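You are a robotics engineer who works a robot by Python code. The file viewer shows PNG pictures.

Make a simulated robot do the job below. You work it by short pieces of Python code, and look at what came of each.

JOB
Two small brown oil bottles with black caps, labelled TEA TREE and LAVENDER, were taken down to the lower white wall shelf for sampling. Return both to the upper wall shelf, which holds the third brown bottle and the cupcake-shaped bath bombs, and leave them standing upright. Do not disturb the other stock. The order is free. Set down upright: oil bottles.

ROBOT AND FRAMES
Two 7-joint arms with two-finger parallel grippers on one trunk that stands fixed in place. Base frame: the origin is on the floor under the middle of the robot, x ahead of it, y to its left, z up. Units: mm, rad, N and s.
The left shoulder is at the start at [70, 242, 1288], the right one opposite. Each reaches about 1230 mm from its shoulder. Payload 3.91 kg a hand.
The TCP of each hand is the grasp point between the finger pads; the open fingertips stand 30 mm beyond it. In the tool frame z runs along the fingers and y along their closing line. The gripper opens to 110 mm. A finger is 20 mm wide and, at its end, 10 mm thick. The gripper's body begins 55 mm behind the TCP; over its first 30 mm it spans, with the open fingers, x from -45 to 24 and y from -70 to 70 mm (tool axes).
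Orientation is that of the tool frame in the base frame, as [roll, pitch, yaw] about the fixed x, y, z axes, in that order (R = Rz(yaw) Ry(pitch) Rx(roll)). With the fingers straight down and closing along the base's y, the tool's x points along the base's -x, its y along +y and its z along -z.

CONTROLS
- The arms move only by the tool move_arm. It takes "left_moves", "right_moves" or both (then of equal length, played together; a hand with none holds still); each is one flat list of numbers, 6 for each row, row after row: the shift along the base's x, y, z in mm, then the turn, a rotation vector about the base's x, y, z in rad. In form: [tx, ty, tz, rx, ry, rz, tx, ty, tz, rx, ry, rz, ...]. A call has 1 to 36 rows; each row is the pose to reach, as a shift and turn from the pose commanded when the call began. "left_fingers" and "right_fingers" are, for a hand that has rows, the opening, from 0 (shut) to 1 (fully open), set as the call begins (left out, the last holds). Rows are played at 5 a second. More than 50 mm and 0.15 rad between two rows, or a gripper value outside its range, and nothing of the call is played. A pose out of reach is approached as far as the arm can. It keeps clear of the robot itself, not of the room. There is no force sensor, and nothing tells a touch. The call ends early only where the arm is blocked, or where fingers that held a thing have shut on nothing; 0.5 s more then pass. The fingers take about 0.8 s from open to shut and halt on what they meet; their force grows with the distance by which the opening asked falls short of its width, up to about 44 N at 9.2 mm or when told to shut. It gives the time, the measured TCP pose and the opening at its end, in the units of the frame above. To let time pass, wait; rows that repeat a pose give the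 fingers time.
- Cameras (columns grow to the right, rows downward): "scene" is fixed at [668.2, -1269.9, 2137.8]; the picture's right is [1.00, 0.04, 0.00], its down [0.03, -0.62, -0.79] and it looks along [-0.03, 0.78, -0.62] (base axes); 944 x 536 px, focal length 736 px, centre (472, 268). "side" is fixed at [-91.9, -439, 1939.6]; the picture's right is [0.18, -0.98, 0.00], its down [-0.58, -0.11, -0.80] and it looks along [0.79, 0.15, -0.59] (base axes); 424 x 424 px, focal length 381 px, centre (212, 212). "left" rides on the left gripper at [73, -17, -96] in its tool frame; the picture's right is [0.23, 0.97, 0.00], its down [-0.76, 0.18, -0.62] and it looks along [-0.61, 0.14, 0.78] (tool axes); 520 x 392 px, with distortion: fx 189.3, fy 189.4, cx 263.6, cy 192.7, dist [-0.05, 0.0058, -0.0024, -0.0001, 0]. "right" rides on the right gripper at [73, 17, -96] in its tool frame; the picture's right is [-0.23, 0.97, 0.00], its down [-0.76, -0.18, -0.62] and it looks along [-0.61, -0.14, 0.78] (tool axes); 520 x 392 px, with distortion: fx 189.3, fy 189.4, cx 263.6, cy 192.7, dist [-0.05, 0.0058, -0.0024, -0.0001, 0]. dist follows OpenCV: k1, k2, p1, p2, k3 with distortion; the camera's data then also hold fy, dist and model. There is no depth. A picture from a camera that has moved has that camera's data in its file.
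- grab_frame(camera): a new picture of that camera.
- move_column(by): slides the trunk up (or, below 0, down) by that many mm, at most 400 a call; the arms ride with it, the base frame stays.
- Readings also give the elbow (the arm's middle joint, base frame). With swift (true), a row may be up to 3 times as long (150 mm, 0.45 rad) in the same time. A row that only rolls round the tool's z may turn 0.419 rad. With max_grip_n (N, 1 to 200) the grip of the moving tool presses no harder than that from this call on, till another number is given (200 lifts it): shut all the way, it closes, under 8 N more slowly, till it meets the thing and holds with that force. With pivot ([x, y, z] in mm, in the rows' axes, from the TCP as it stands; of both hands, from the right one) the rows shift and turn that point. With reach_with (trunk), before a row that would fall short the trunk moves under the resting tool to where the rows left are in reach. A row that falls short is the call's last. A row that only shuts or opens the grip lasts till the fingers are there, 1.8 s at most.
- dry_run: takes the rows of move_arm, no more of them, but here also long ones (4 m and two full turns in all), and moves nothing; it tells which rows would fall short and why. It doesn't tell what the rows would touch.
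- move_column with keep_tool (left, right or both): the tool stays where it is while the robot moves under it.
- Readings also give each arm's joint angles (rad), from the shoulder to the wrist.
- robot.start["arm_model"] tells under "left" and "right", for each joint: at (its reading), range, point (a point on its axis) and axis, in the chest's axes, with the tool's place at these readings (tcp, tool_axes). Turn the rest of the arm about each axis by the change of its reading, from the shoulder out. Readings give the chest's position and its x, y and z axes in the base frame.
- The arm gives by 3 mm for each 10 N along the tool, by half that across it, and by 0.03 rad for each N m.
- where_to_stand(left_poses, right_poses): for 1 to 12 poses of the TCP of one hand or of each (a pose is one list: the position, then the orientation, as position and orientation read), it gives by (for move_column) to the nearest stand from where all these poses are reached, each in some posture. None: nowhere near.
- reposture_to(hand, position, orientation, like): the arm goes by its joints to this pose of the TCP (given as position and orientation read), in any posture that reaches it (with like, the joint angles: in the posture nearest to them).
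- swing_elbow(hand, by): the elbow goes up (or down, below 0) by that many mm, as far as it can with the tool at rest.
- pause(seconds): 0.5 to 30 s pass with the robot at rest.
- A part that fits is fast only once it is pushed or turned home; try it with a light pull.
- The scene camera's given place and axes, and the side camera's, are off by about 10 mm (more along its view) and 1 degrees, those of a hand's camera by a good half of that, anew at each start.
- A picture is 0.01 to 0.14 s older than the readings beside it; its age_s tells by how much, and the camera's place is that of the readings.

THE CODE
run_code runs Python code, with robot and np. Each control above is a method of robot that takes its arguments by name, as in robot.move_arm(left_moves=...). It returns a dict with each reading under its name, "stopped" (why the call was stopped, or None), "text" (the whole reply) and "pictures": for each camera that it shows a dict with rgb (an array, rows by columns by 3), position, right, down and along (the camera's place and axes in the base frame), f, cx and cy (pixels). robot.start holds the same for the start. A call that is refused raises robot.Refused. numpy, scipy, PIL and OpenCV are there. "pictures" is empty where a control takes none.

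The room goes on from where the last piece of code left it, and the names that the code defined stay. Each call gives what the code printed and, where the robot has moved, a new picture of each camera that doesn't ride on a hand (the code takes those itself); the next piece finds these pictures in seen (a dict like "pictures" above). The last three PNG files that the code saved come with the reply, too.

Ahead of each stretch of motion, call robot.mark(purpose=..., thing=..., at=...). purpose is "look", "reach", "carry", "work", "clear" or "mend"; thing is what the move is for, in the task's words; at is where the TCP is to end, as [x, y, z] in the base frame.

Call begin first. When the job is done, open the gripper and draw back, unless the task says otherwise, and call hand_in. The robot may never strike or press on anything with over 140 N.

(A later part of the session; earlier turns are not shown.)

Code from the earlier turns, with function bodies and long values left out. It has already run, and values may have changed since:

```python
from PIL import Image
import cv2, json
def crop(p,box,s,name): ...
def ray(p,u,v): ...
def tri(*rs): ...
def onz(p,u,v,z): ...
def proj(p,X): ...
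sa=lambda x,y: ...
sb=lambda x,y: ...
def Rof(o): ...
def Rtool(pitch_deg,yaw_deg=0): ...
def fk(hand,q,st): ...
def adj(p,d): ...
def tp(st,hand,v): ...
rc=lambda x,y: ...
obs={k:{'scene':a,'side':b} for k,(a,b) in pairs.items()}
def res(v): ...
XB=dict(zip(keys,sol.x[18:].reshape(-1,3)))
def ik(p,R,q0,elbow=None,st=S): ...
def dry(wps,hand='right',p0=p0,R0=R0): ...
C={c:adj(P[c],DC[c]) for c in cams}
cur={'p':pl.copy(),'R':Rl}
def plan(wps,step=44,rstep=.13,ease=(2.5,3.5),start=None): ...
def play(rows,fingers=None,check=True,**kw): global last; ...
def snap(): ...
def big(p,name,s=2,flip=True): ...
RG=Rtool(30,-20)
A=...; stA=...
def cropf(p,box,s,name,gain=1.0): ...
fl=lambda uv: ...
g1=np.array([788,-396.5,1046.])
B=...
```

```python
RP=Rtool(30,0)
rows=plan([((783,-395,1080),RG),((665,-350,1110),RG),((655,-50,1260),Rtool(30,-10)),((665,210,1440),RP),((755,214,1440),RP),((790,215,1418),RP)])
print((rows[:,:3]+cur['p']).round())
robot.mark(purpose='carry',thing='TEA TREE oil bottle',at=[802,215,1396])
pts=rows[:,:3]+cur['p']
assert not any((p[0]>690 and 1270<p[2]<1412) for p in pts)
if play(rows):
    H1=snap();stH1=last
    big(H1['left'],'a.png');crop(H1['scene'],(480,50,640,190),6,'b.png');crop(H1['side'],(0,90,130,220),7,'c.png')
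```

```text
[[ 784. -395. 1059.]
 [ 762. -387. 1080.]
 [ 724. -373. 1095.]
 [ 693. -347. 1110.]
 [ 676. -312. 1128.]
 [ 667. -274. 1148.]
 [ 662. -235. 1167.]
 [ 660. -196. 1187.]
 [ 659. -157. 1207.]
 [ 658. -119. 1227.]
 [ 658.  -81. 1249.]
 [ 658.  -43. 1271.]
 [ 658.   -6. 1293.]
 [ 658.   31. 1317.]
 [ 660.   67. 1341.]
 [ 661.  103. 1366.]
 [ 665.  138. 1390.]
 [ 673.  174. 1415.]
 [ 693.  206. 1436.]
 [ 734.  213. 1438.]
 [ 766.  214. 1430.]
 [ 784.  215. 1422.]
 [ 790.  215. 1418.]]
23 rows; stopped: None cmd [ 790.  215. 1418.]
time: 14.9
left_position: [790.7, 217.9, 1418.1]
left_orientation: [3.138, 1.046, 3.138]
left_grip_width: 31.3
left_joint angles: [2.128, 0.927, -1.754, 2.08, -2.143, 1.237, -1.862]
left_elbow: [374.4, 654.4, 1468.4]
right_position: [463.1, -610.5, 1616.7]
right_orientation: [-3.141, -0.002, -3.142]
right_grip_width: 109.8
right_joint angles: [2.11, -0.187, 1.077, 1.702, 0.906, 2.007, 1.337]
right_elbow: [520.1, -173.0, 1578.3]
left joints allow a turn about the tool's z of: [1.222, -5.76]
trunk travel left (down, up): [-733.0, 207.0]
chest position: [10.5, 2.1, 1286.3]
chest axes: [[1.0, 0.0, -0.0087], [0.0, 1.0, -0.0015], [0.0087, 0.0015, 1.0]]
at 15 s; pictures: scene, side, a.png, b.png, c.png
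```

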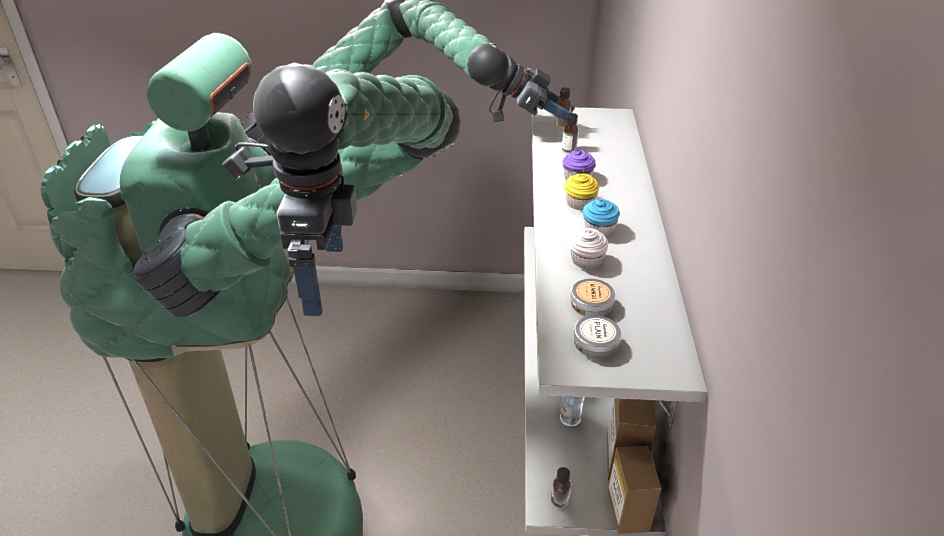

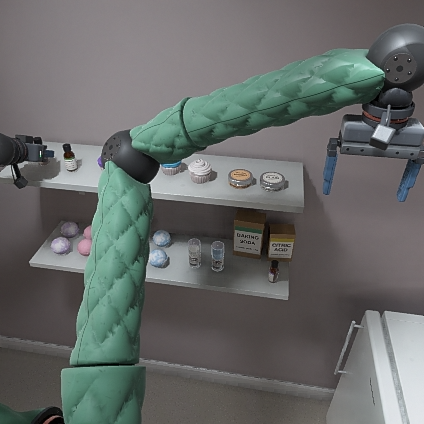

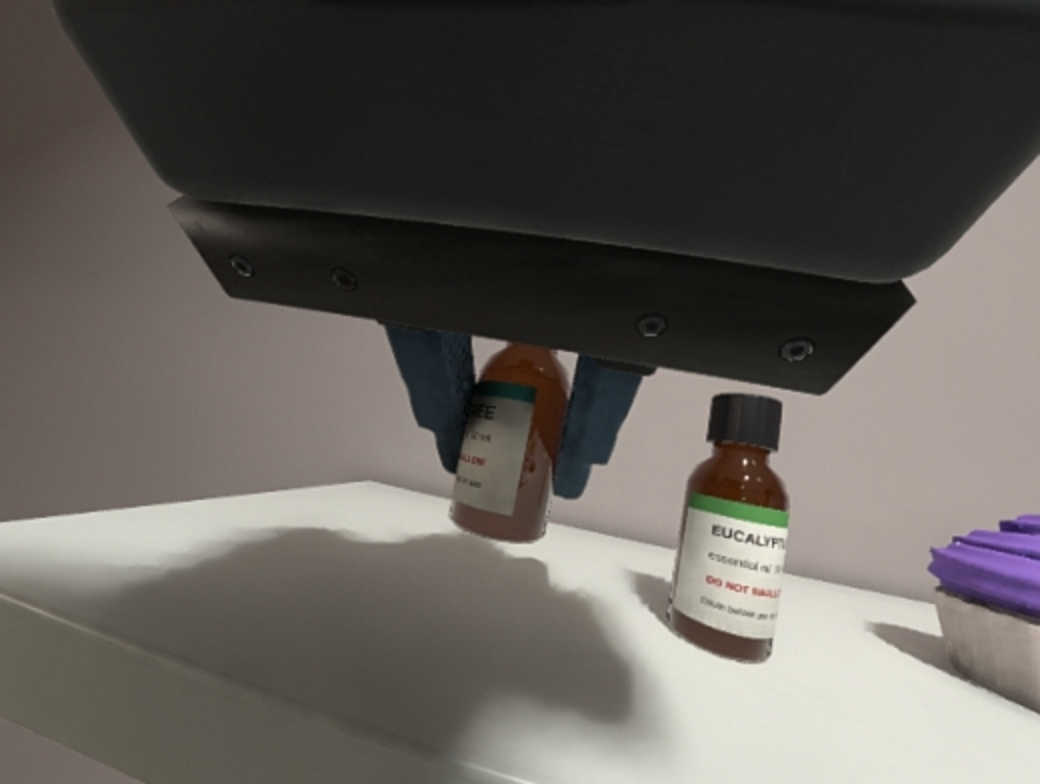

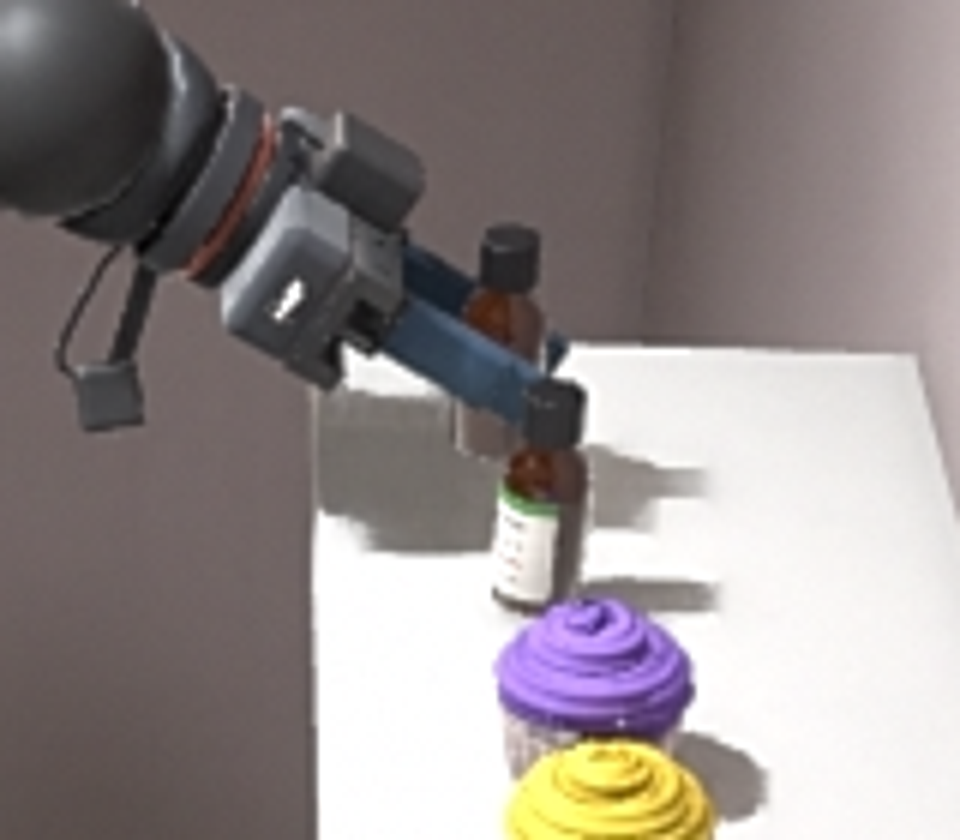

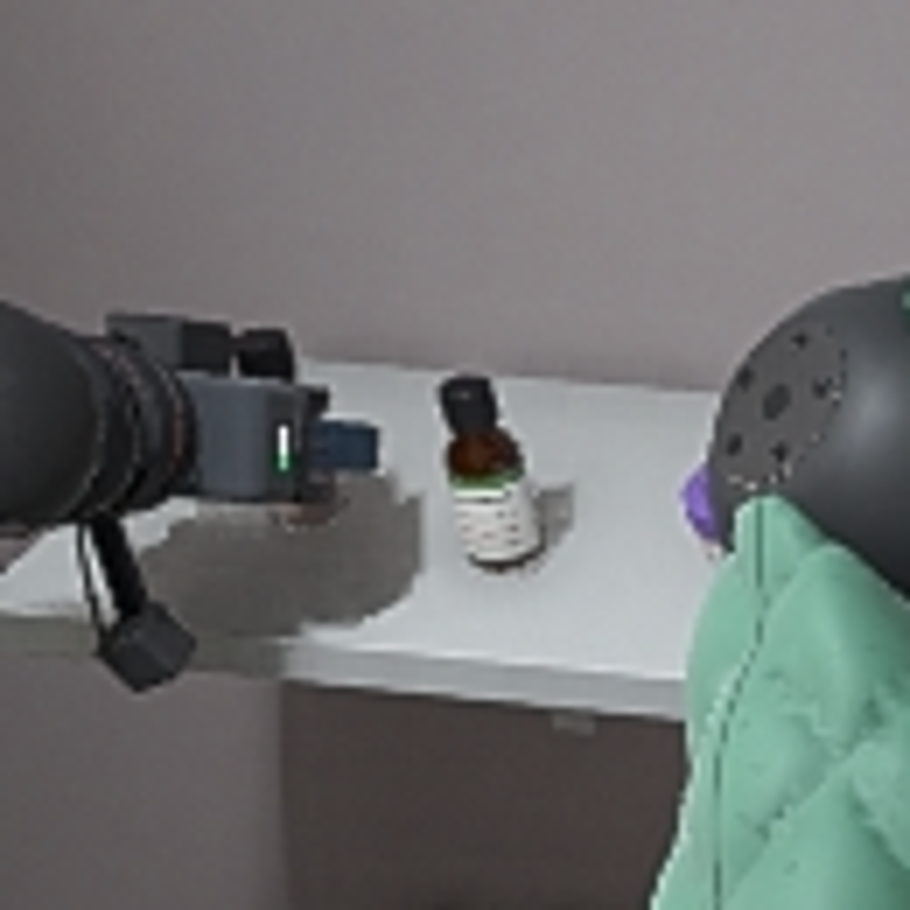

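```python
f2=lambda x,y:(520-x/2,392-y/2)
def onx(p,uv,x):
    o,d=ray(p,*uv);return o+d*(x-o[0])/d[0]
for x in (727,731,735):
    print(x,'A',[onx(A['left'],f2(*u),x)[1:].round(1) for u in [(0,512),(500,581),(811,616)]],'B',[onx(B['left'],f2(*u),x)[1:].round(1) for u in [(400,603),(900,652)]],'H',[onx(H1['left'],f2(*u),x)[1:].round(1) for u in [(0,592),(500,772)]])
print('back',[onx(H1['left'],f2(*u),969).round(1) for u in [(370,481),(620,536),(900,598)]])
print('third',onx(H1['left'],f2(747,396),807.5),onx(H1['left'],f2(720,640),807.5))
print('third tri',tri(ray(H1['left'],*f2(747,396)),ray(C['scene'],*obs['third cap']['scene'])))
print('tea tri',tri(ray(A['left'],*f2(544.5,412.5)),ray(C['scene'],*obs['tea cap']['scene'])))
def outline(p,c,zb,im,s,box,r=16.2):
    for rr,h in [(r-1,0),(r,50),(10.8,65),(10.8,81)]:
        a=np.linspace(0,2*np.pi,50)
        for t in a:
            uv=(fl(proj(p,[c[0]+rr*np.cos(t),c[1]+rr*np.sin(t),zb+h]))-box[:2])*s
            cv2.circle(im,tuple(int(round(v)) for v in uv),1,(0,255,255),-1)
box=np.array([200,160,420,350]);cropf(H1['left'],tuple(box),5,'a.png',1.1)
im=np.array(Image.open('a.png'))
outline(H1['left'],(807.5,140),1359,im,5,box)
outline(H1['left'],(794,217.9),1418.1-36,im,5,box)
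Image.fromarray(im).save('a.png')
```

```text
727 A [array([-195.8, 1007. ]), array([-372.6, 1008.4]), array([-539.2, 1007.4])] B [array([-370.5, 1008.1]), array([-471.9, 1006.9])] H [array([ 293.7, 1361.5]), array([ 201.4, 1361.6])]
731 A [array([-192.3, 1005.6]), array([-373.7, 1007.1]), array([-544.5, 1006. ])] B [array([-370.6, 1006.4]), array([-479. , 1005.1])] H [array([ 300.3, 1358.4]), array([ 201.3, 1358.5])]
735 A [array([-188.9, 1004.2]), array([-374.7, 1005.7]), array([-549.8, 1004.7])] B [array([-370.7, 1004.7]), array([-486.1, 1003.3])] H [array([ 306.9, 1355.4]), array([ 201.3, 1355.5])]
back [array([ 969. ,  346.2, 1357.3]), array([ 969. ,  145.4, 1357.8]), array([ 969. ,  -52.4, 1355.1])]
third [ 807.5    140.28  1438.264] [ 807.5    139.296 1357.329]
third tri (array([ 807.613,  140.902, 1439.706]), [1.6, 1.6])
tea tri (array([ 790.839, -396.525, 1088.494]), [1.0, 1.0])
at 15 s; pictures: a.png
```

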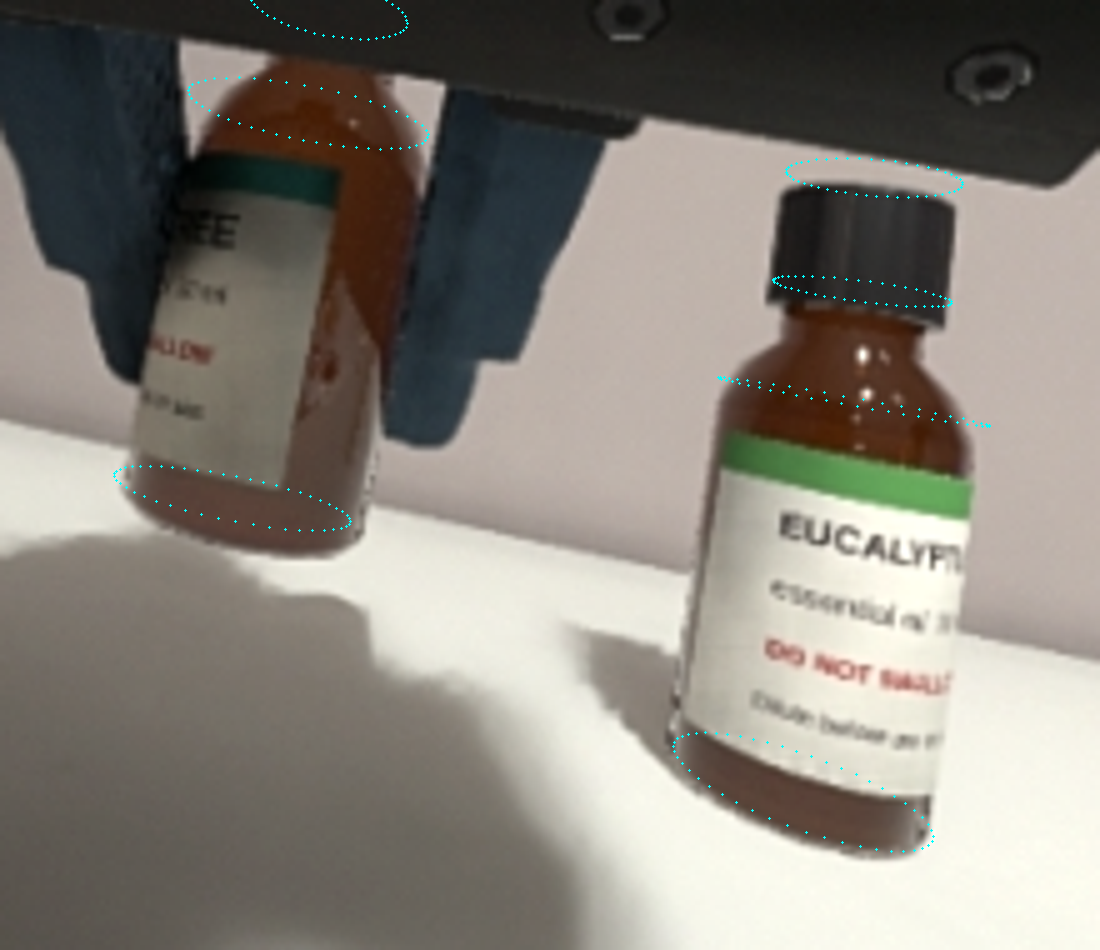

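```python
d1=np.array([802,211,1396.])
robot.mark(purpose='carry',thing='TEA TREE oil bottle',at=list(d1))
if play(plan([((802,211,1410),RP),(d1,RP)],step=10,ease=(1.5,3.5)),check=False):
    D1=snap()
    big(D1['left'],'a.png');crop(D1['scene'],(480,50,640,190),6,'b.png')
```

```text
5 rows; stopped: None cmd [ 802.  211. 1396.]
time: 16.8
left_position: [802.3, 212.4, 1397.5]
left_orientation: [3.138, 1.046, 3.14]
left_grip_width: 31.3
left_joint angles: [2.094, 0.916, -1.763, 2.075, -2.182, 1.225, -1.841]
left_elbow: [384.7, 649.0, 1461.7]
right_position: [463.2, -610.7, 1616.6]
right_orientation: [-3.141, -0.002, -3.142]
right_grip_width: 109.8
right_joint angles: [2.11, -0.187, 1.077, 1.702, 0.906, 2.007, 1.337]
right_elbow: [520.1, -173.0, 1578.3]
left joints allow a turn about the tool's z of: [1.396, -5.76]
trunk travel left (down, up): [-733.0, 207.0]
chest position: [10.8, 1.9, 1286.3]
chest axes: [[1.0, 0.0, -0.0089], [0.0, 1.0, -0.0014], [0.0089, 0.0014, 1.0]]
at 17 s; pictures: scene, side, a.png, b.png
```

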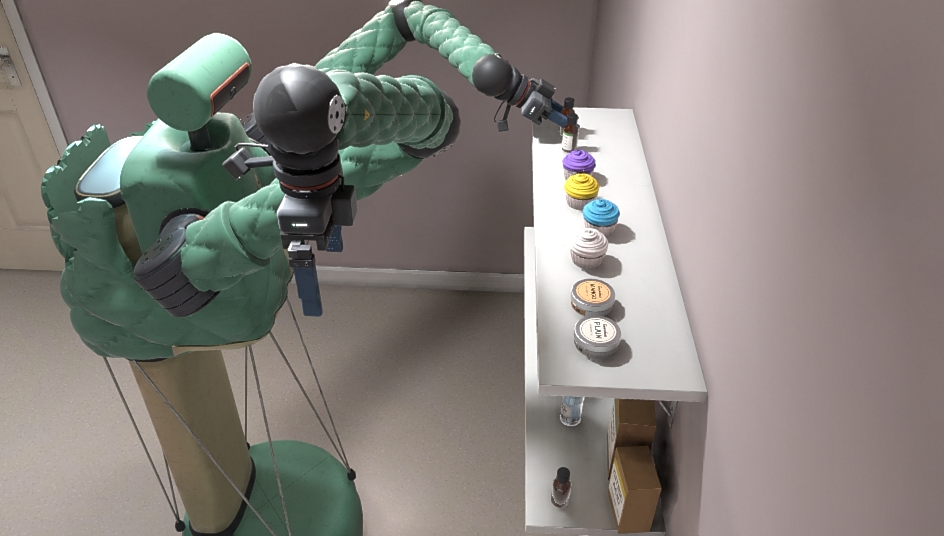

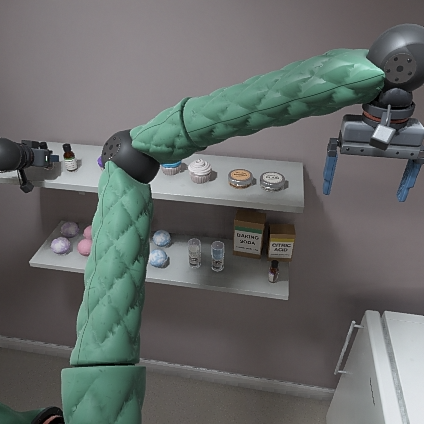

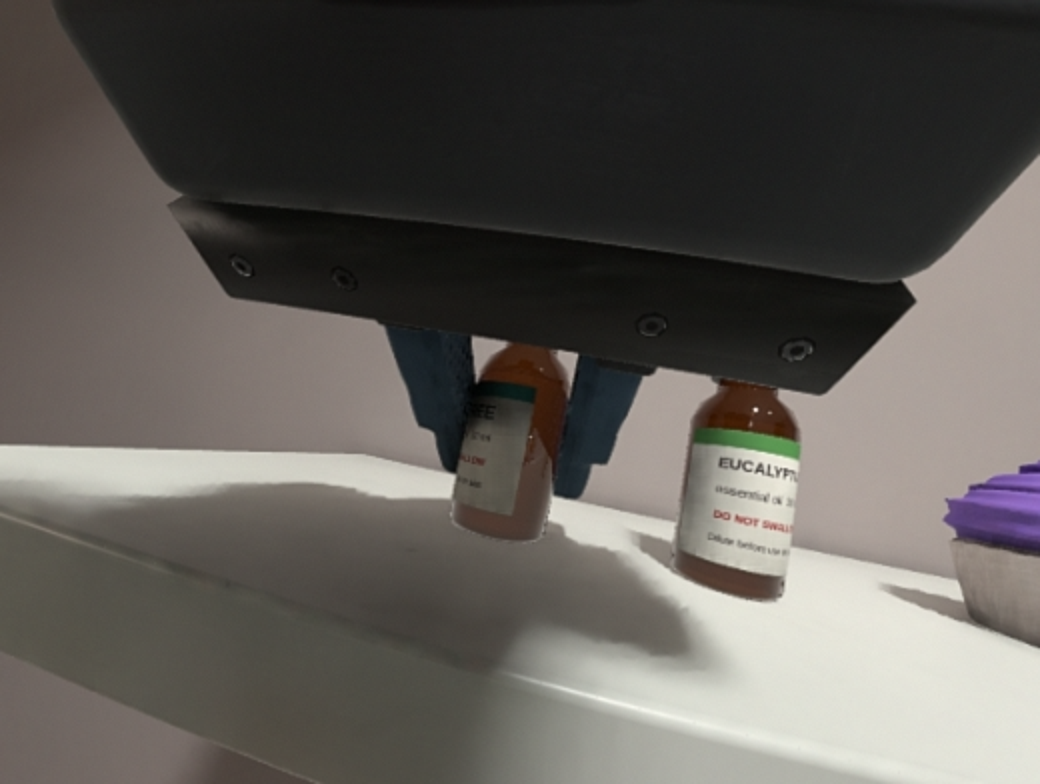

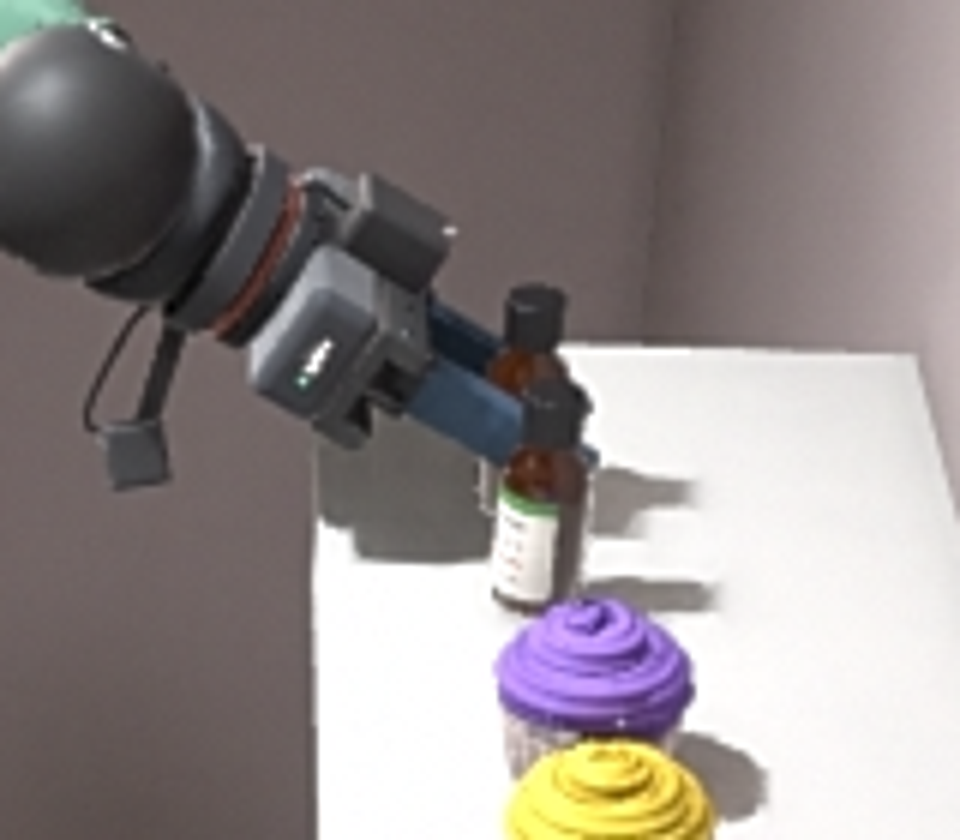

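```python
box=np.array([200,160,420,320]);cropf(D1['left'],tuple(box),5,'a.png',1.3)
im=np.array(Image.open('a.png'))
outline(D1['left'],(807.5,140.3),1357.3,im,5,box)
outline(D1['left'],(805.8,211),1357.3,im,5,box)
Image.fromarray(im).save('a.png')
for x in (729,731,733):print(x,[onx(D1['left'],f2(*u),x)[1:].round(1) for u in [(0,512),(520,678)]])
```

```text
729 [array([ 279.8, 1358.1]), array([ 196.1, 1358.1])]
731 [array([ 283.3, 1357.1]), array([ 196., 1357.])]
733 [array([ 286.9, 1356. ]), array([ 196. , 1355.9])]
at 17 s; pictures: a.png
```

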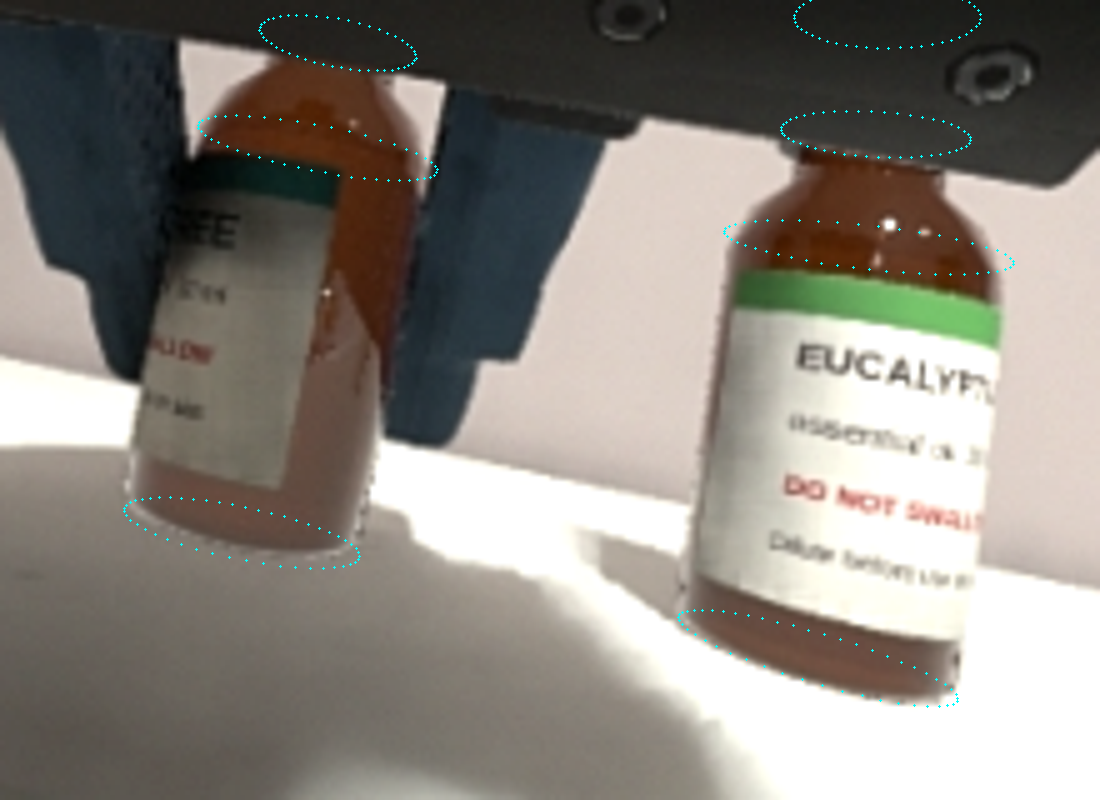

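```python
play(np.array([[0,0,-1.5,0,0,0.]]),check=False)
robot.mark(purpose='clear',thing='TEA TREE oil bottle',at=[690,205,1415])
play(np.zeros((1,6)),0.54,check=False)
E1=snap();big(E1['left'],'a.png')
```

```text
1 rows; stopped: None cmd [ 802.   211.  1394.5]
time: 17.2
left_position: [800.9, 213.5, 1395.3]
left_orientation: [3.139, 1.047, 3.136]
left_grip_width: 31.3
left_joint angles: [2.094, 0.918, -1.763, 2.079, -2.185, 1.223, -1.84]
left_elbow: [385.9, 648.5, 1460.4]
right_position: [463.2, -610.8, 1616.5]
right_orientation: [-3.141, -0.002, -3.142]
right_grip_width: 109.8
right_joint angles: [2.11, -0.187, 1.077, 1.702, 0.906, 2.007, 1.337]
right_elbow: [520.1, -173.0, 1578.3]
left joints allow a turn about the tool's z of: [1.396, -5.76]
trunk travel left (down, up): [-733.0, 207.0]
chest position: [10.8, 1.9, 1286.3]
chest axes: [[1.0, 0.0, -0.0089], [0.0, 1.0, -0.0013], [0.0089, 0.0013, 1.0]]
1 rows; stopped: None cmd [ 802.   211.  1394.5]
time: 18.0
left_position: [799.7, 212.5, 1394.9]
left_orientation: [3.141, 1.047, 3.137]
left_grip_width: 59.2
left_joint angles: [2.093, 0.916, -1.763, 2.079, -2.187, 1.225, -1.838]
left_elbow: [382.6, 646.8, 1463.5]
right_position: [463.4, -610.8, 1616.5]
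right_orientation: [-3.141, -0.002, -3.142]
right_grip_width: 109.8
right_joint angles: [2.11, -0.187, 1.077, 1.702, 0.906, 2.007, 1.337]
right_elbow: [520.1, -173.0, 1578.3]
left joints allow a turn about the tool's z of: [1.396, -5.76]
trunk travel left (down, up): [-733.0, 207.0]
chest position: [10.8, 1.9, 1286.2]
chest axes: [[1.0, 0.0, -0.0089], [0.0, 1.0, -0.0013], [0.0089, 0.0013, 1.0]]
at 18 s; pictures: scene, side, a.png
```

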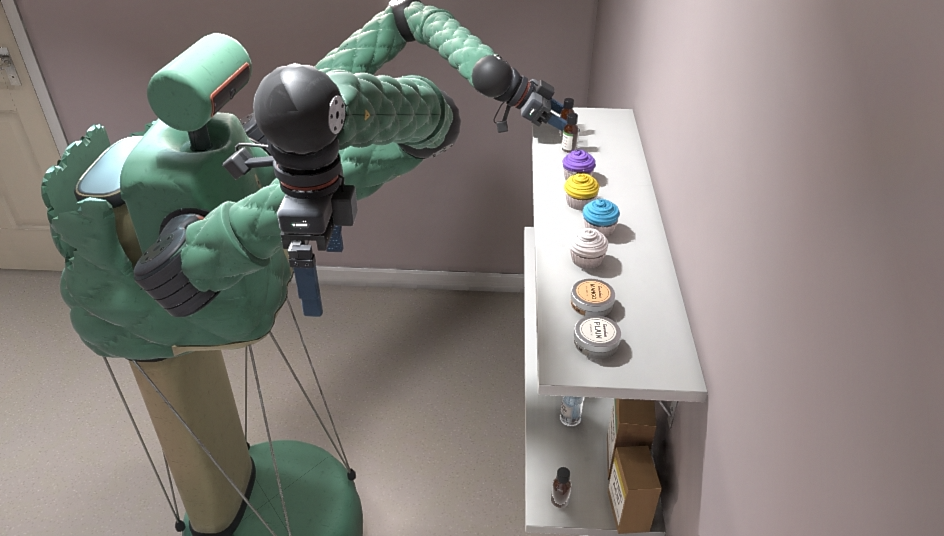

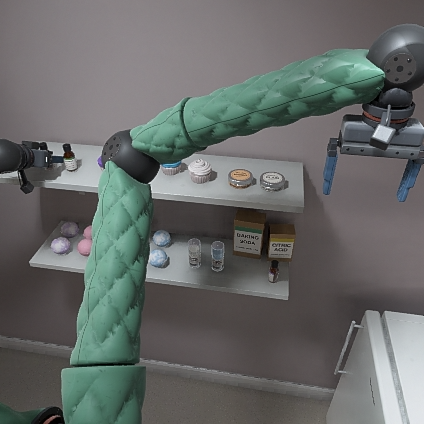

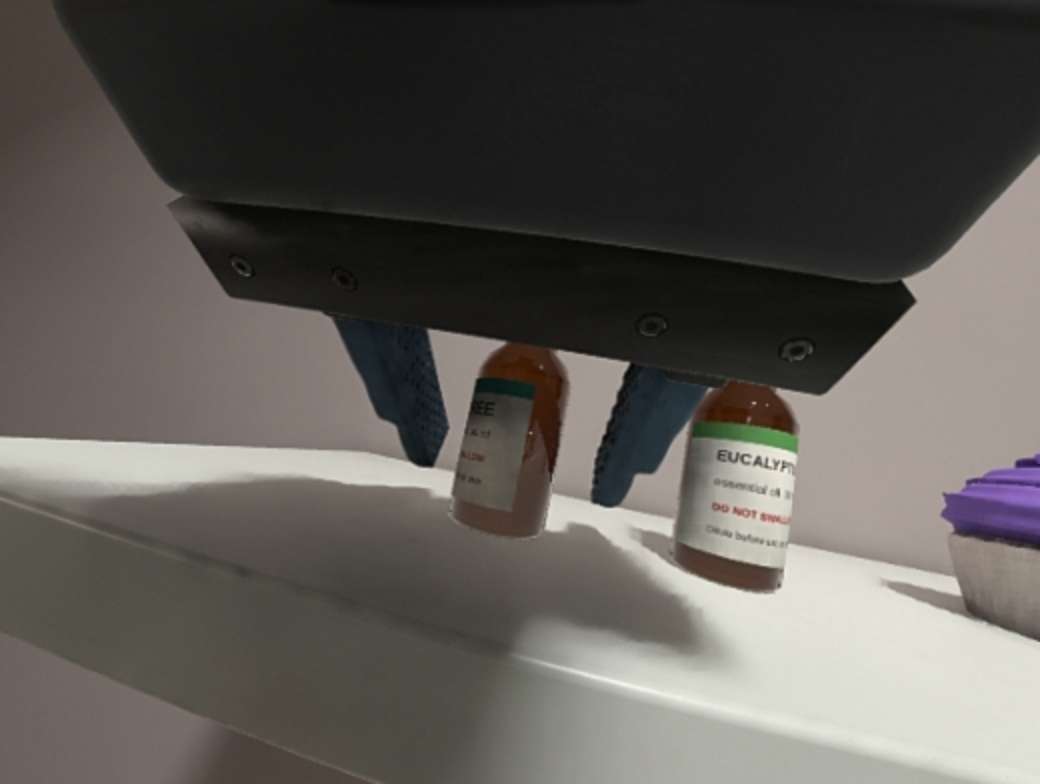

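```python
L,e=tri(ray(A['left'],*f2(667.5,564)),ray(B['left'],*f2(752,561)),ray(C['scene'],*obs['lav base']['scene']))
T,e2=tri(ray(A['left'],*f2(520.5,545)),ray(B['left'],*f2(502,529)),ray(C['scene'],*obs['tea base']['scene']))
print(L,e,T,e2)
assert np.linalg.norm(L[:2]-[791,-497.4])<5
RG2=Rtool(30,-25);u=np.array([np.cos(np.radians(25)),-np.sin(np.radians(25)),0])
g2=np.array([788,-397.5,1046.])+np.r_[(L-T)[:2],0]
rows=plan([((700,211,1420),RP),((660,170,1395),RP),((650,-80,1235),Rtool(30,-12)),(g2-155*u+[0,0,40],RG2),(g2-60*u+[0,0,6],RG2),(g2,RG2)],ease=(2.5,5))
pts=rows[:,:3]+cur['p'];print(pts.round())
t=robot.dry_run(left_moves=[float(x) for x in rows.ravel()])['text'];print(t)
if 'every row' in t:
    robot.mark(purpose='clear',thing='TEA TREE oil bottle',at=[690,208,1415])
    play(plan([((745,211,1412),RP),((690,208,1415),RP)],ease=(2.5,1.5)),check=False)
    robot.mark(purpose='reach',thing='LAVENDER oil bottle',at=[float(v) for v in g2])
    rows=plan([((655,165,1392),RP),((650,-80,1235),Rtool(30,-12)),(g2-155*u+[0,0,40],RG2),(g2-60*u+[0,0,6],RG2),(g2,RG2)],ease=(1.5,5))
    if play(rows,0.62):
        B2=snap();big(B2['left'],'a.png');crop(B2['scene'],(460,370,620,536),6,'b.png')
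```

```text
[ 790.584 -497.113 1009.18 ] [0.1, 0.6, 0.7] [ 790.326 -397.106 1008.916] [0.5, 2.1, 2.7]
[[ 789.  211. 1398.]
 [ 758.  210. 1404.]
 [ 716.  205. 1411.]
 [ 678.  188. 1406.]
 [ 665.  153. 1384.]
 [ 660.  117. 1361.]
 [ 657.   81. 1338.]
 [ 655.   44. 1315.]
 [ 654.    8. 1292.]
 [ 652.  -30. 1270.]
 [ 652.  -68. 1249.]
 [ 651. -106. 1230.]
 [ 650. -145. 1210.]
 [ 650. -184. 1192.]
 [ 649. -224. 1174.]
 [ 649. -263. 1157.]
 [ 649. -303. 1140.]
 [ 652. -343. 1123.]
 [ 657. -382. 1106.]
 [ 666. -420. 1088.]
 [ 689. -451. 1070.]
 [ 723. -467. 1058.]
 [ 751. -480. 1052.]
 [ 771. -490. 1048.]
 [ 784. -495. 1047.]
 [ 788. -498. 1046.]]
every row is in reach
5 rows; stopped: None cmd [ 690.  208. 1415.]
time: 19.5
left_position: [688.8, 211.3, 1415.2]
left_orientation: [3.141, 1.047, 3.137]
left_grip_width: 59.2
left_joint angles: [2.182, 0.995, -1.724, 2.29, -2.112, 1.351, -1.768]
left_elbow: [337.0, 677.0, 1470.9]
right_position: [461.9, -610.6, 1615.9]
right_orientation: [-3.141, -0.002, -3.14]
right_grip_width: 109.8
right_joint angles: [2.108, -0.187, 1.077, 1.7, 0.908, 2.009, 1.339]
right_elbow: [522.5, -174.0, 1580.1]
left joints allow a turn about the tool's z of: [1.571, -5.411]
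trunk travel left (down, up): [-733.0, 207.0]
chest position: [10.0, 2.0, 1286.1]
chest axes: [[1.0, -0.0001, -0.0083], [0.0001, 1.0, -0.0014], [0.0083, 0.0014, 1.0]]
23 rows; stopped: None cmd [ 788.259 -497.507 1046.   ]
time: 25.2
left_position: [787.8, -493.9, 1046.9]
left_orientation: [-3.141, 1.048, 2.704]
left_grip_width: 68.2
left_joint angles: [1.628, -0.291, -1.913, 1.29, -2.571, 1.018, -1.485]
left_elbow: [579.1, 52.0, 1304.6]
right_position: [461.8, -612.2, 1615.5]
right_orientation: [3.138, -0.002, -3.142]
right_grip_width: 109.8
right_joint angles: [2.112, -0.195, 1.07, 1.709, 0.902, 2.009, 1.335]
right_elbow: [518.6, -169.0, 1578.1]
left joints allow a turn about the tool's z of: [0.873, -4.887]
trunk travel left (down, up): [-733.0, 207.0]
chest position: [13.4, -5.4, 1286.6]
chest axes: [[1.0, 0.0, -0.0099], [0.0, 1.0, 0.0038], [0.0099, -0.0038, 0.9999]]
at 25 s; pictures: scene, side, a.png, b.png
```

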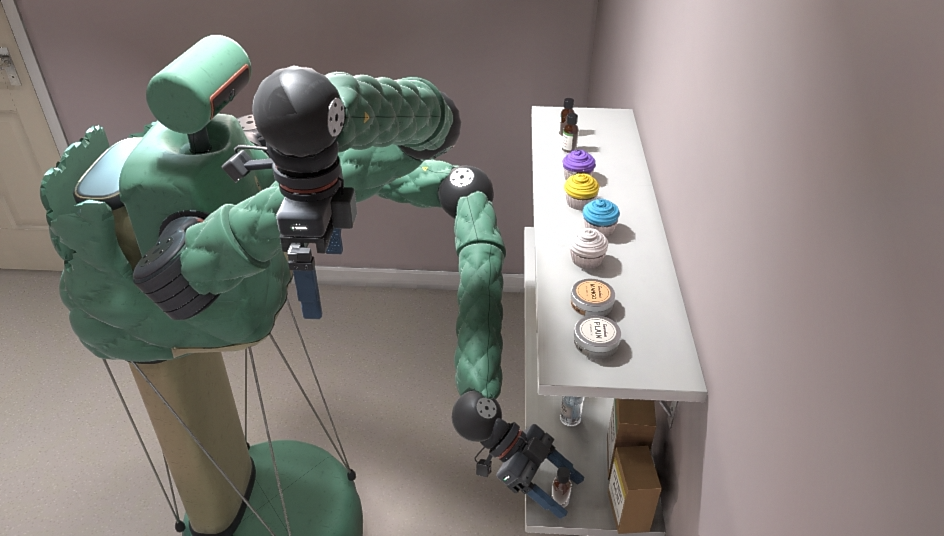

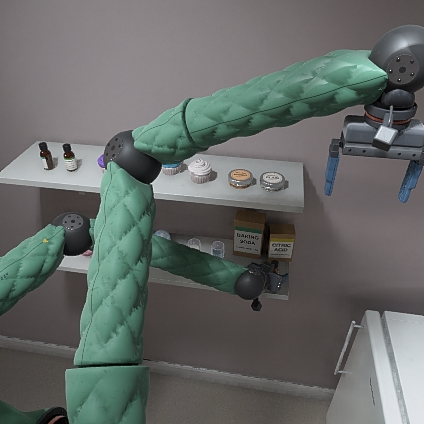

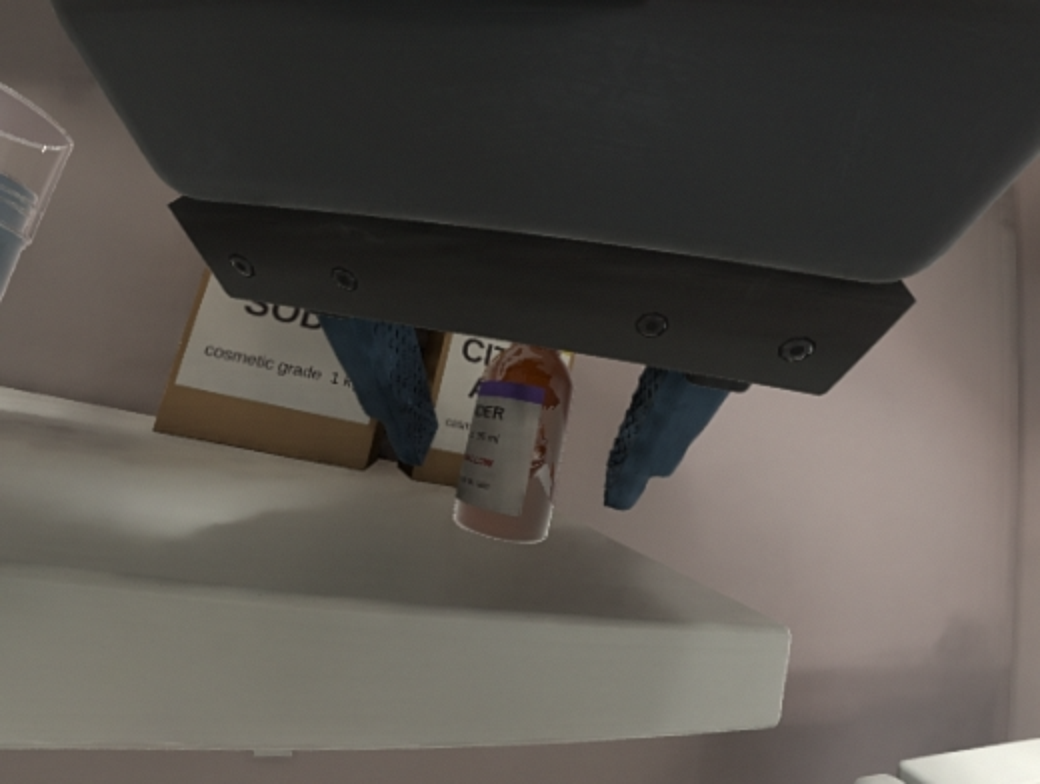

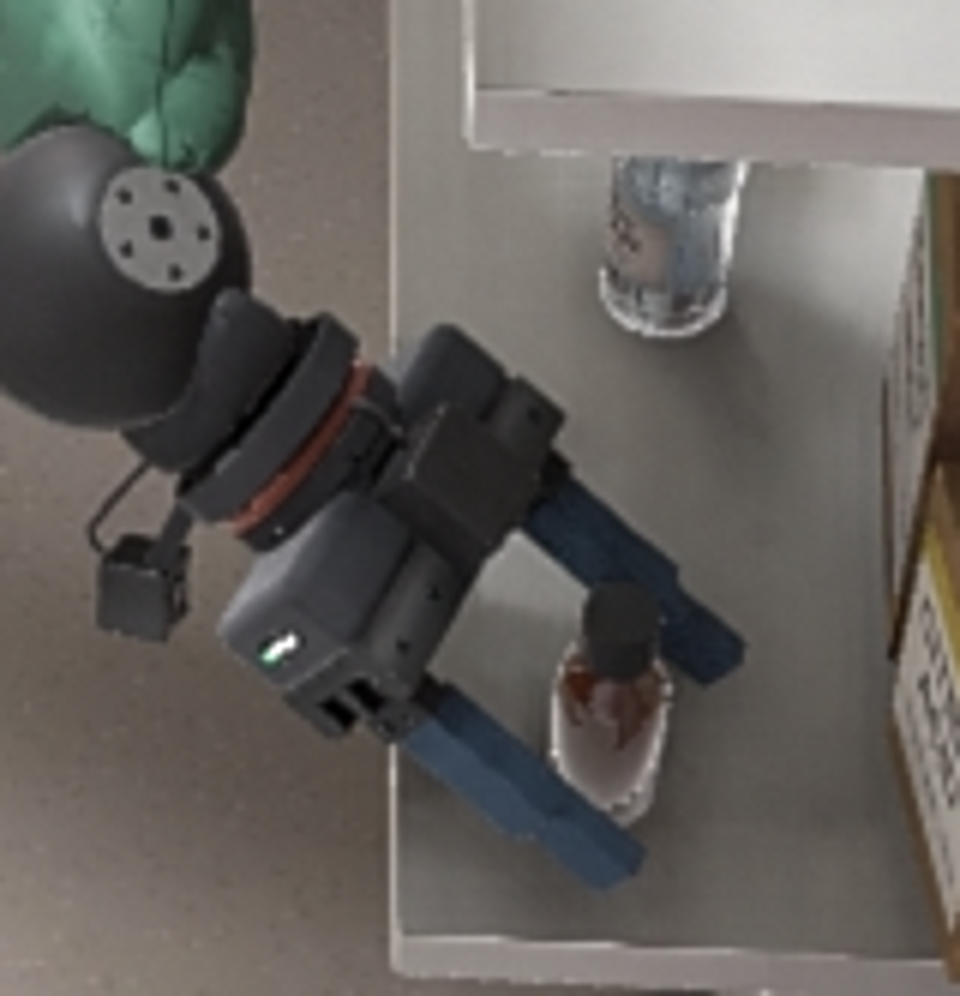

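```python
play(np.zeros((1,6)),0.0,check=False,max_grip_n=22)
stG2=last;G2={'left':robot.grab_frame(camera='left')['pictures']['left']}
assert 28<last['left_grip_width']<35
d2=np.array([801,283,1395.])
rows=plan([((783,-495,1080),RG2),((660,-438,1105),RG2),((650,-60,1255),Rtool(30,-12)),((662,280,1440),RP),((760,283,1440),RP),((798,283,1428),RP),((801,283,1408),RP)],ease=(2.5,4.5))
pts=rows[:,:3]+cur['p'];print(pts.round())
assert not any((p[0]>690 and 1270<p[2]<1407) for p in pts)
robot.mark(purpose='carry',thing='LAVENDER oil bottle',at=list(d2))
if play(rows):
    H2=snap()
    big(G2['left'],'a.png');big(H2['left'],'b.png');crop(H2['scene'],(480,50,640,190),6,'c.png')
```

```text
1 rows; stopped: None cmd [ 788.259 -497.507 1046.   ]
time: 27.3
left_position: [787.8, -494.0, 1047.1]
left_orientation: [3.132, 1.046, 2.695]
left_grip_width: 30.9
left_joint angles: [1.632, -0.293, -1.915, 1.288, -2.567, 1.018, -1.491]
left_elbow: [576.2, 51.2, 1304.7]
right_position: [461.6, -612.6, 1615.4]
right_orientation: [3.138, -0.002, -3.142]
right_grip_width: 109.8
right_joint angles: [2.112, -0.195, 1.07, 1.709, 0.902, 2.009, 1.335]
right_elbow: [518.6, -169.0, 1578.1]
left joints allow a turn about the tool's z of: [0.873, -4.887]
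trunk travel left (down, up): [-733.0, 207.0]
chest position: [13.3, -5.6, 1286.6]
chest axes: [[1.0, 0.0, -0.0099], [0.0, 1.0, 0.004], [0.0099, -0.004, 0.9999]]
[[ 784. -495. 1059.]
 [ 763. -486. 1078.]
 [ 727. -469. 1091.]
 [ 695. -443. 1102.]
 [ 677. -408. 1117.]
 [ 667. -369. 1132.]
 [ 661. -330. 1148.]
 [ 657. -291. 1163.]
 [ 655. -252. 1179.]
 [ 654. -212. 1195.]
 [ 653. -173. 1211.]
 [ 653. -134. 1228.]
 [ 653.  -95. 1245.]
 [ 653.  -56. 1263.]
 [ 653.  -18. 1282.]
 [ 654.   20. 1300.]
 [ 654.   58. 1320.]
 [ 656.   95. 1340.]
 [ 657.  133. 1360.]
 [ 660.  170. 1380.]
 [ 665.  207. 1400.]
 [ 675.  244. 1420.]
 [ 695.  276. 1437.]
 [ 736.  282. 1440.]
 [ 770.  283. 1436.]
 [ 792.  283. 1426.]
 [ 800.  283. 1414.]
 [ 801.  283. 1408.]]
28 rows; stopped: None cmd [ 801.  283. 1408.]
time: 34.1
left_position: [801.1, 284.8, 1408.5]
left_orientation: [-3.137, 1.047, -3.141]
left_grip_width: 30.8
left_joint angles: [2.11, 1.035, -1.763, 2.068, -2.143, 1.168, -1.963]
left_elbow: [336.0, 688.4, 1440.2]
right_position: [461.9, -610.0, 1616.1]
right_orientation: [3.14, -0.002, -3.142]
right_grip_width: 109.8
right_joint angles: [2.108, -0.185, 1.077, 1.702, 0.908, 2.007, 1.335]
right_elbow: [524.1, -173.6, 1580.5]
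left joints allow a turn about the tool's z of: [1.047, -5.934]
trunk travel left (down, up): [-733.0, 207.0]
chest position: [11.2, 1.6, 1287.8]
chest axes: [[1.0, 0.0, -0.0088], [0.0, 1.0, -0.0016], [0.0088, 0.0016, 1.0]]
at 34 s; pictures: scene, side, a.png, b.png, c.png
```

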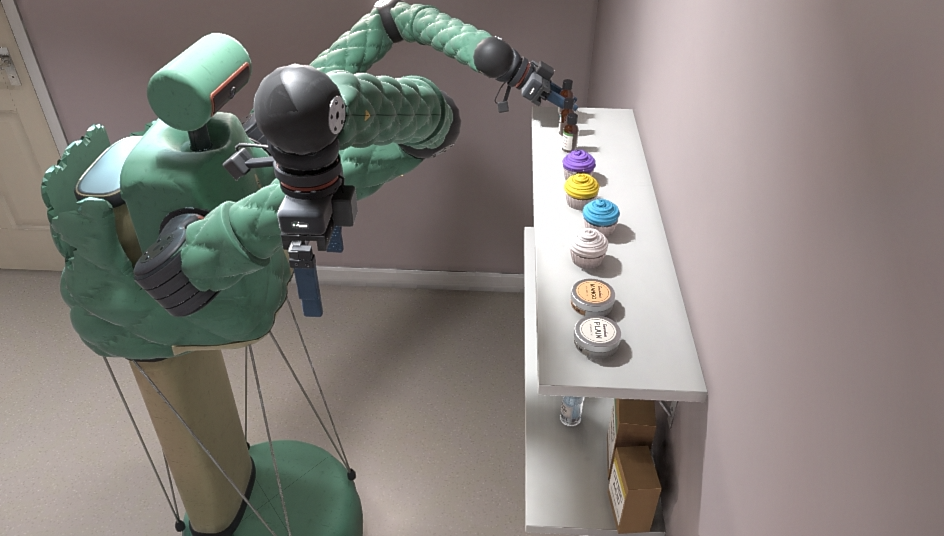

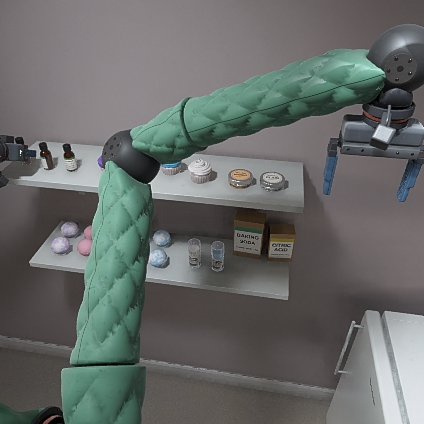

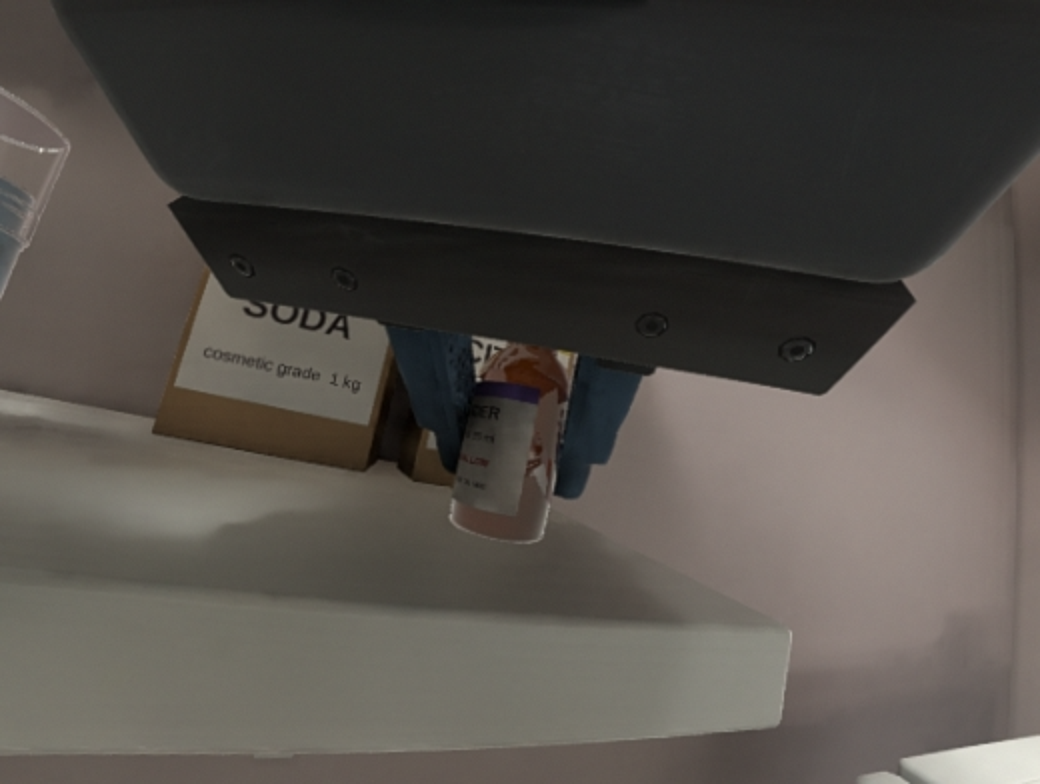

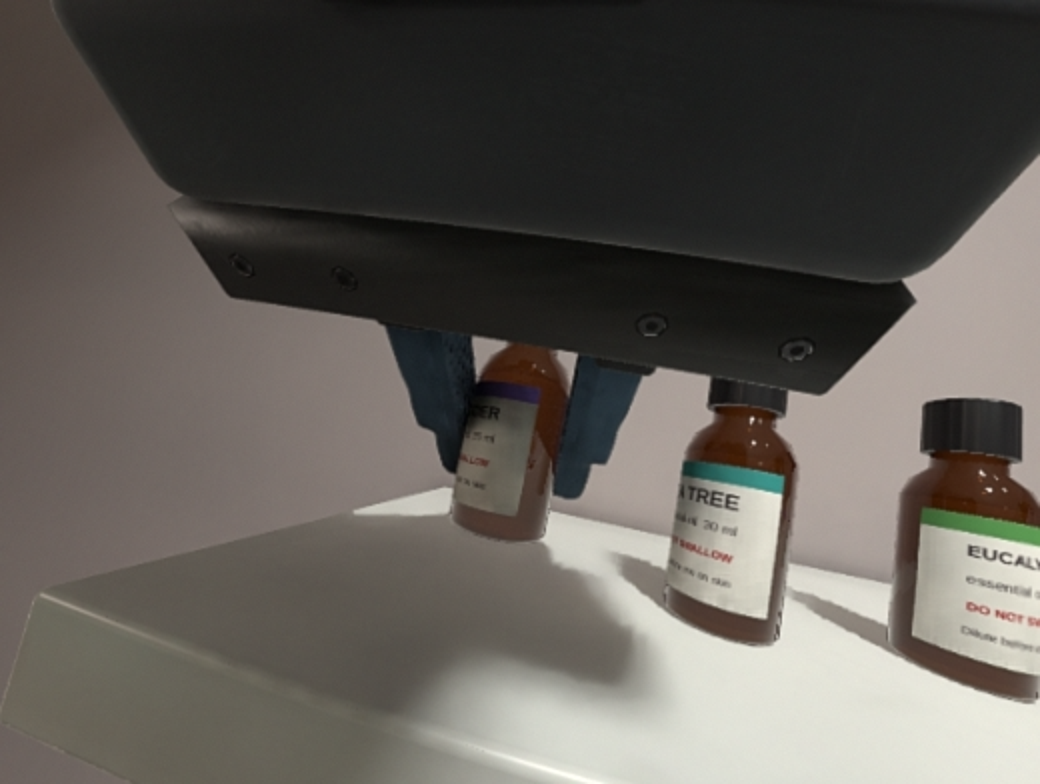

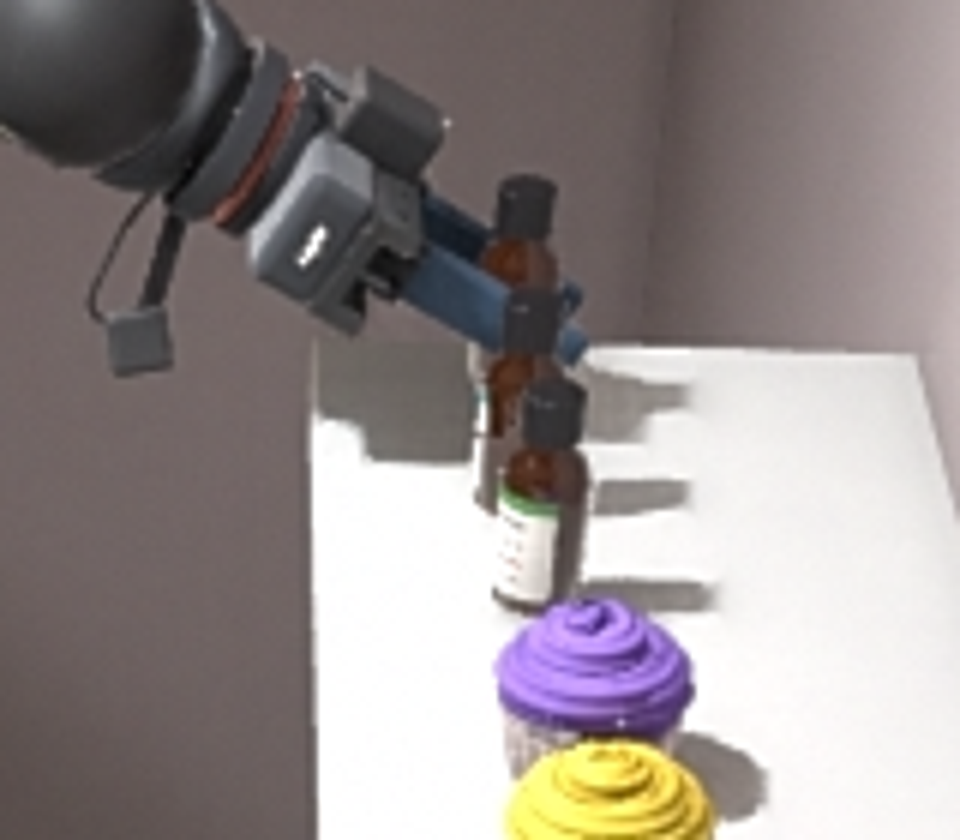

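```python
robot.mark(purpose='carry',thing='LAVENDER oil bottle',at=list(d2))
play(np.array([[0,0,z,0,0,0.] for z in (-5,-9.5,-12,-13.2)]),check=False)
if last['left_position'][2]<1397.6:
    robot.mark(purpose='clear',thing='LAVENDER oil bottle',at=[660,283,1460])
    play(np.zeros((1,6)),0.54,check=False)
E2=snap();big(E2['left'],'a.png')
```

```text
4 rows; stopped: None cmd [ 801.   283.  1394.8]
time: 35.2
left_position: [799.8, 284.9, 1396.7]
left_orientation: [-3.139, 1.051, 3.141]
left_grip_width: 30.8
left_joint angles: [2.114, 1.038, -1.787, 2.079, -2.164, 1.154, -1.944]
left_elbow: [334.4, 689.1, 1437.5]
right_position: [461.3, -609.8, 1616.6]
right_orientation: [-3.141, -0.002, -3.142]
right_grip_width: 109.8
right_joint angles: [2.11, -0.185, 1.075, 1.702, 0.908, 2.007, 1.337]
right_elbow: [523.2, -175.0, 1582.0]
left joints allow a turn about the tool's z of: [1.222, -5.934]
trunk travel left (down, up): [-733.0, 207.0]
chest position: [11.0, 1.4, 1287.4]
chest axes: [[1.0, -0.0001, -0.0083], [0.0, 1.0, -0.0017], [0.0083, 0.0017, 1.0]]
1 rows; stopped: None cmd [ 801.   283.  1394.8]
time: 36.2
left_position: [799.4, 285.5, 1394.9]
left_orientation: [-3.14, 1.049, 3.14]
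left_grip_width: 58.4
left_joint angles: [2.112, 1.038, -1.787, 2.08, -2.166, 1.154, -1.943]
left_elbow: [334.4, 690.2, 1436.7]
right_position: [461.4, -609.7, 1616.7]
right_orientation: [-3.141, -0.002, -3.142]
right_grip_width: 109.8
right_joint angles: [2.11, -0.185, 1.075, 1.702, 0.908, 2.009, 1.335]
right_elbow: [523.2, -175.0, 1582.0]
left joints allow a turn about the tool's z of: [1.222, -5.934]
trunk travel left (down, up): [-733.0, 207.0]
chest position: [11.2, 1.6, 1287.2]
chest axes: [[1.0, 0.0, -0.0085], [0.0, 1.0, -0.0018], [0.0085, 0.0018, 1.0]]
at 36 s; pictures: scene, side, a.png
```

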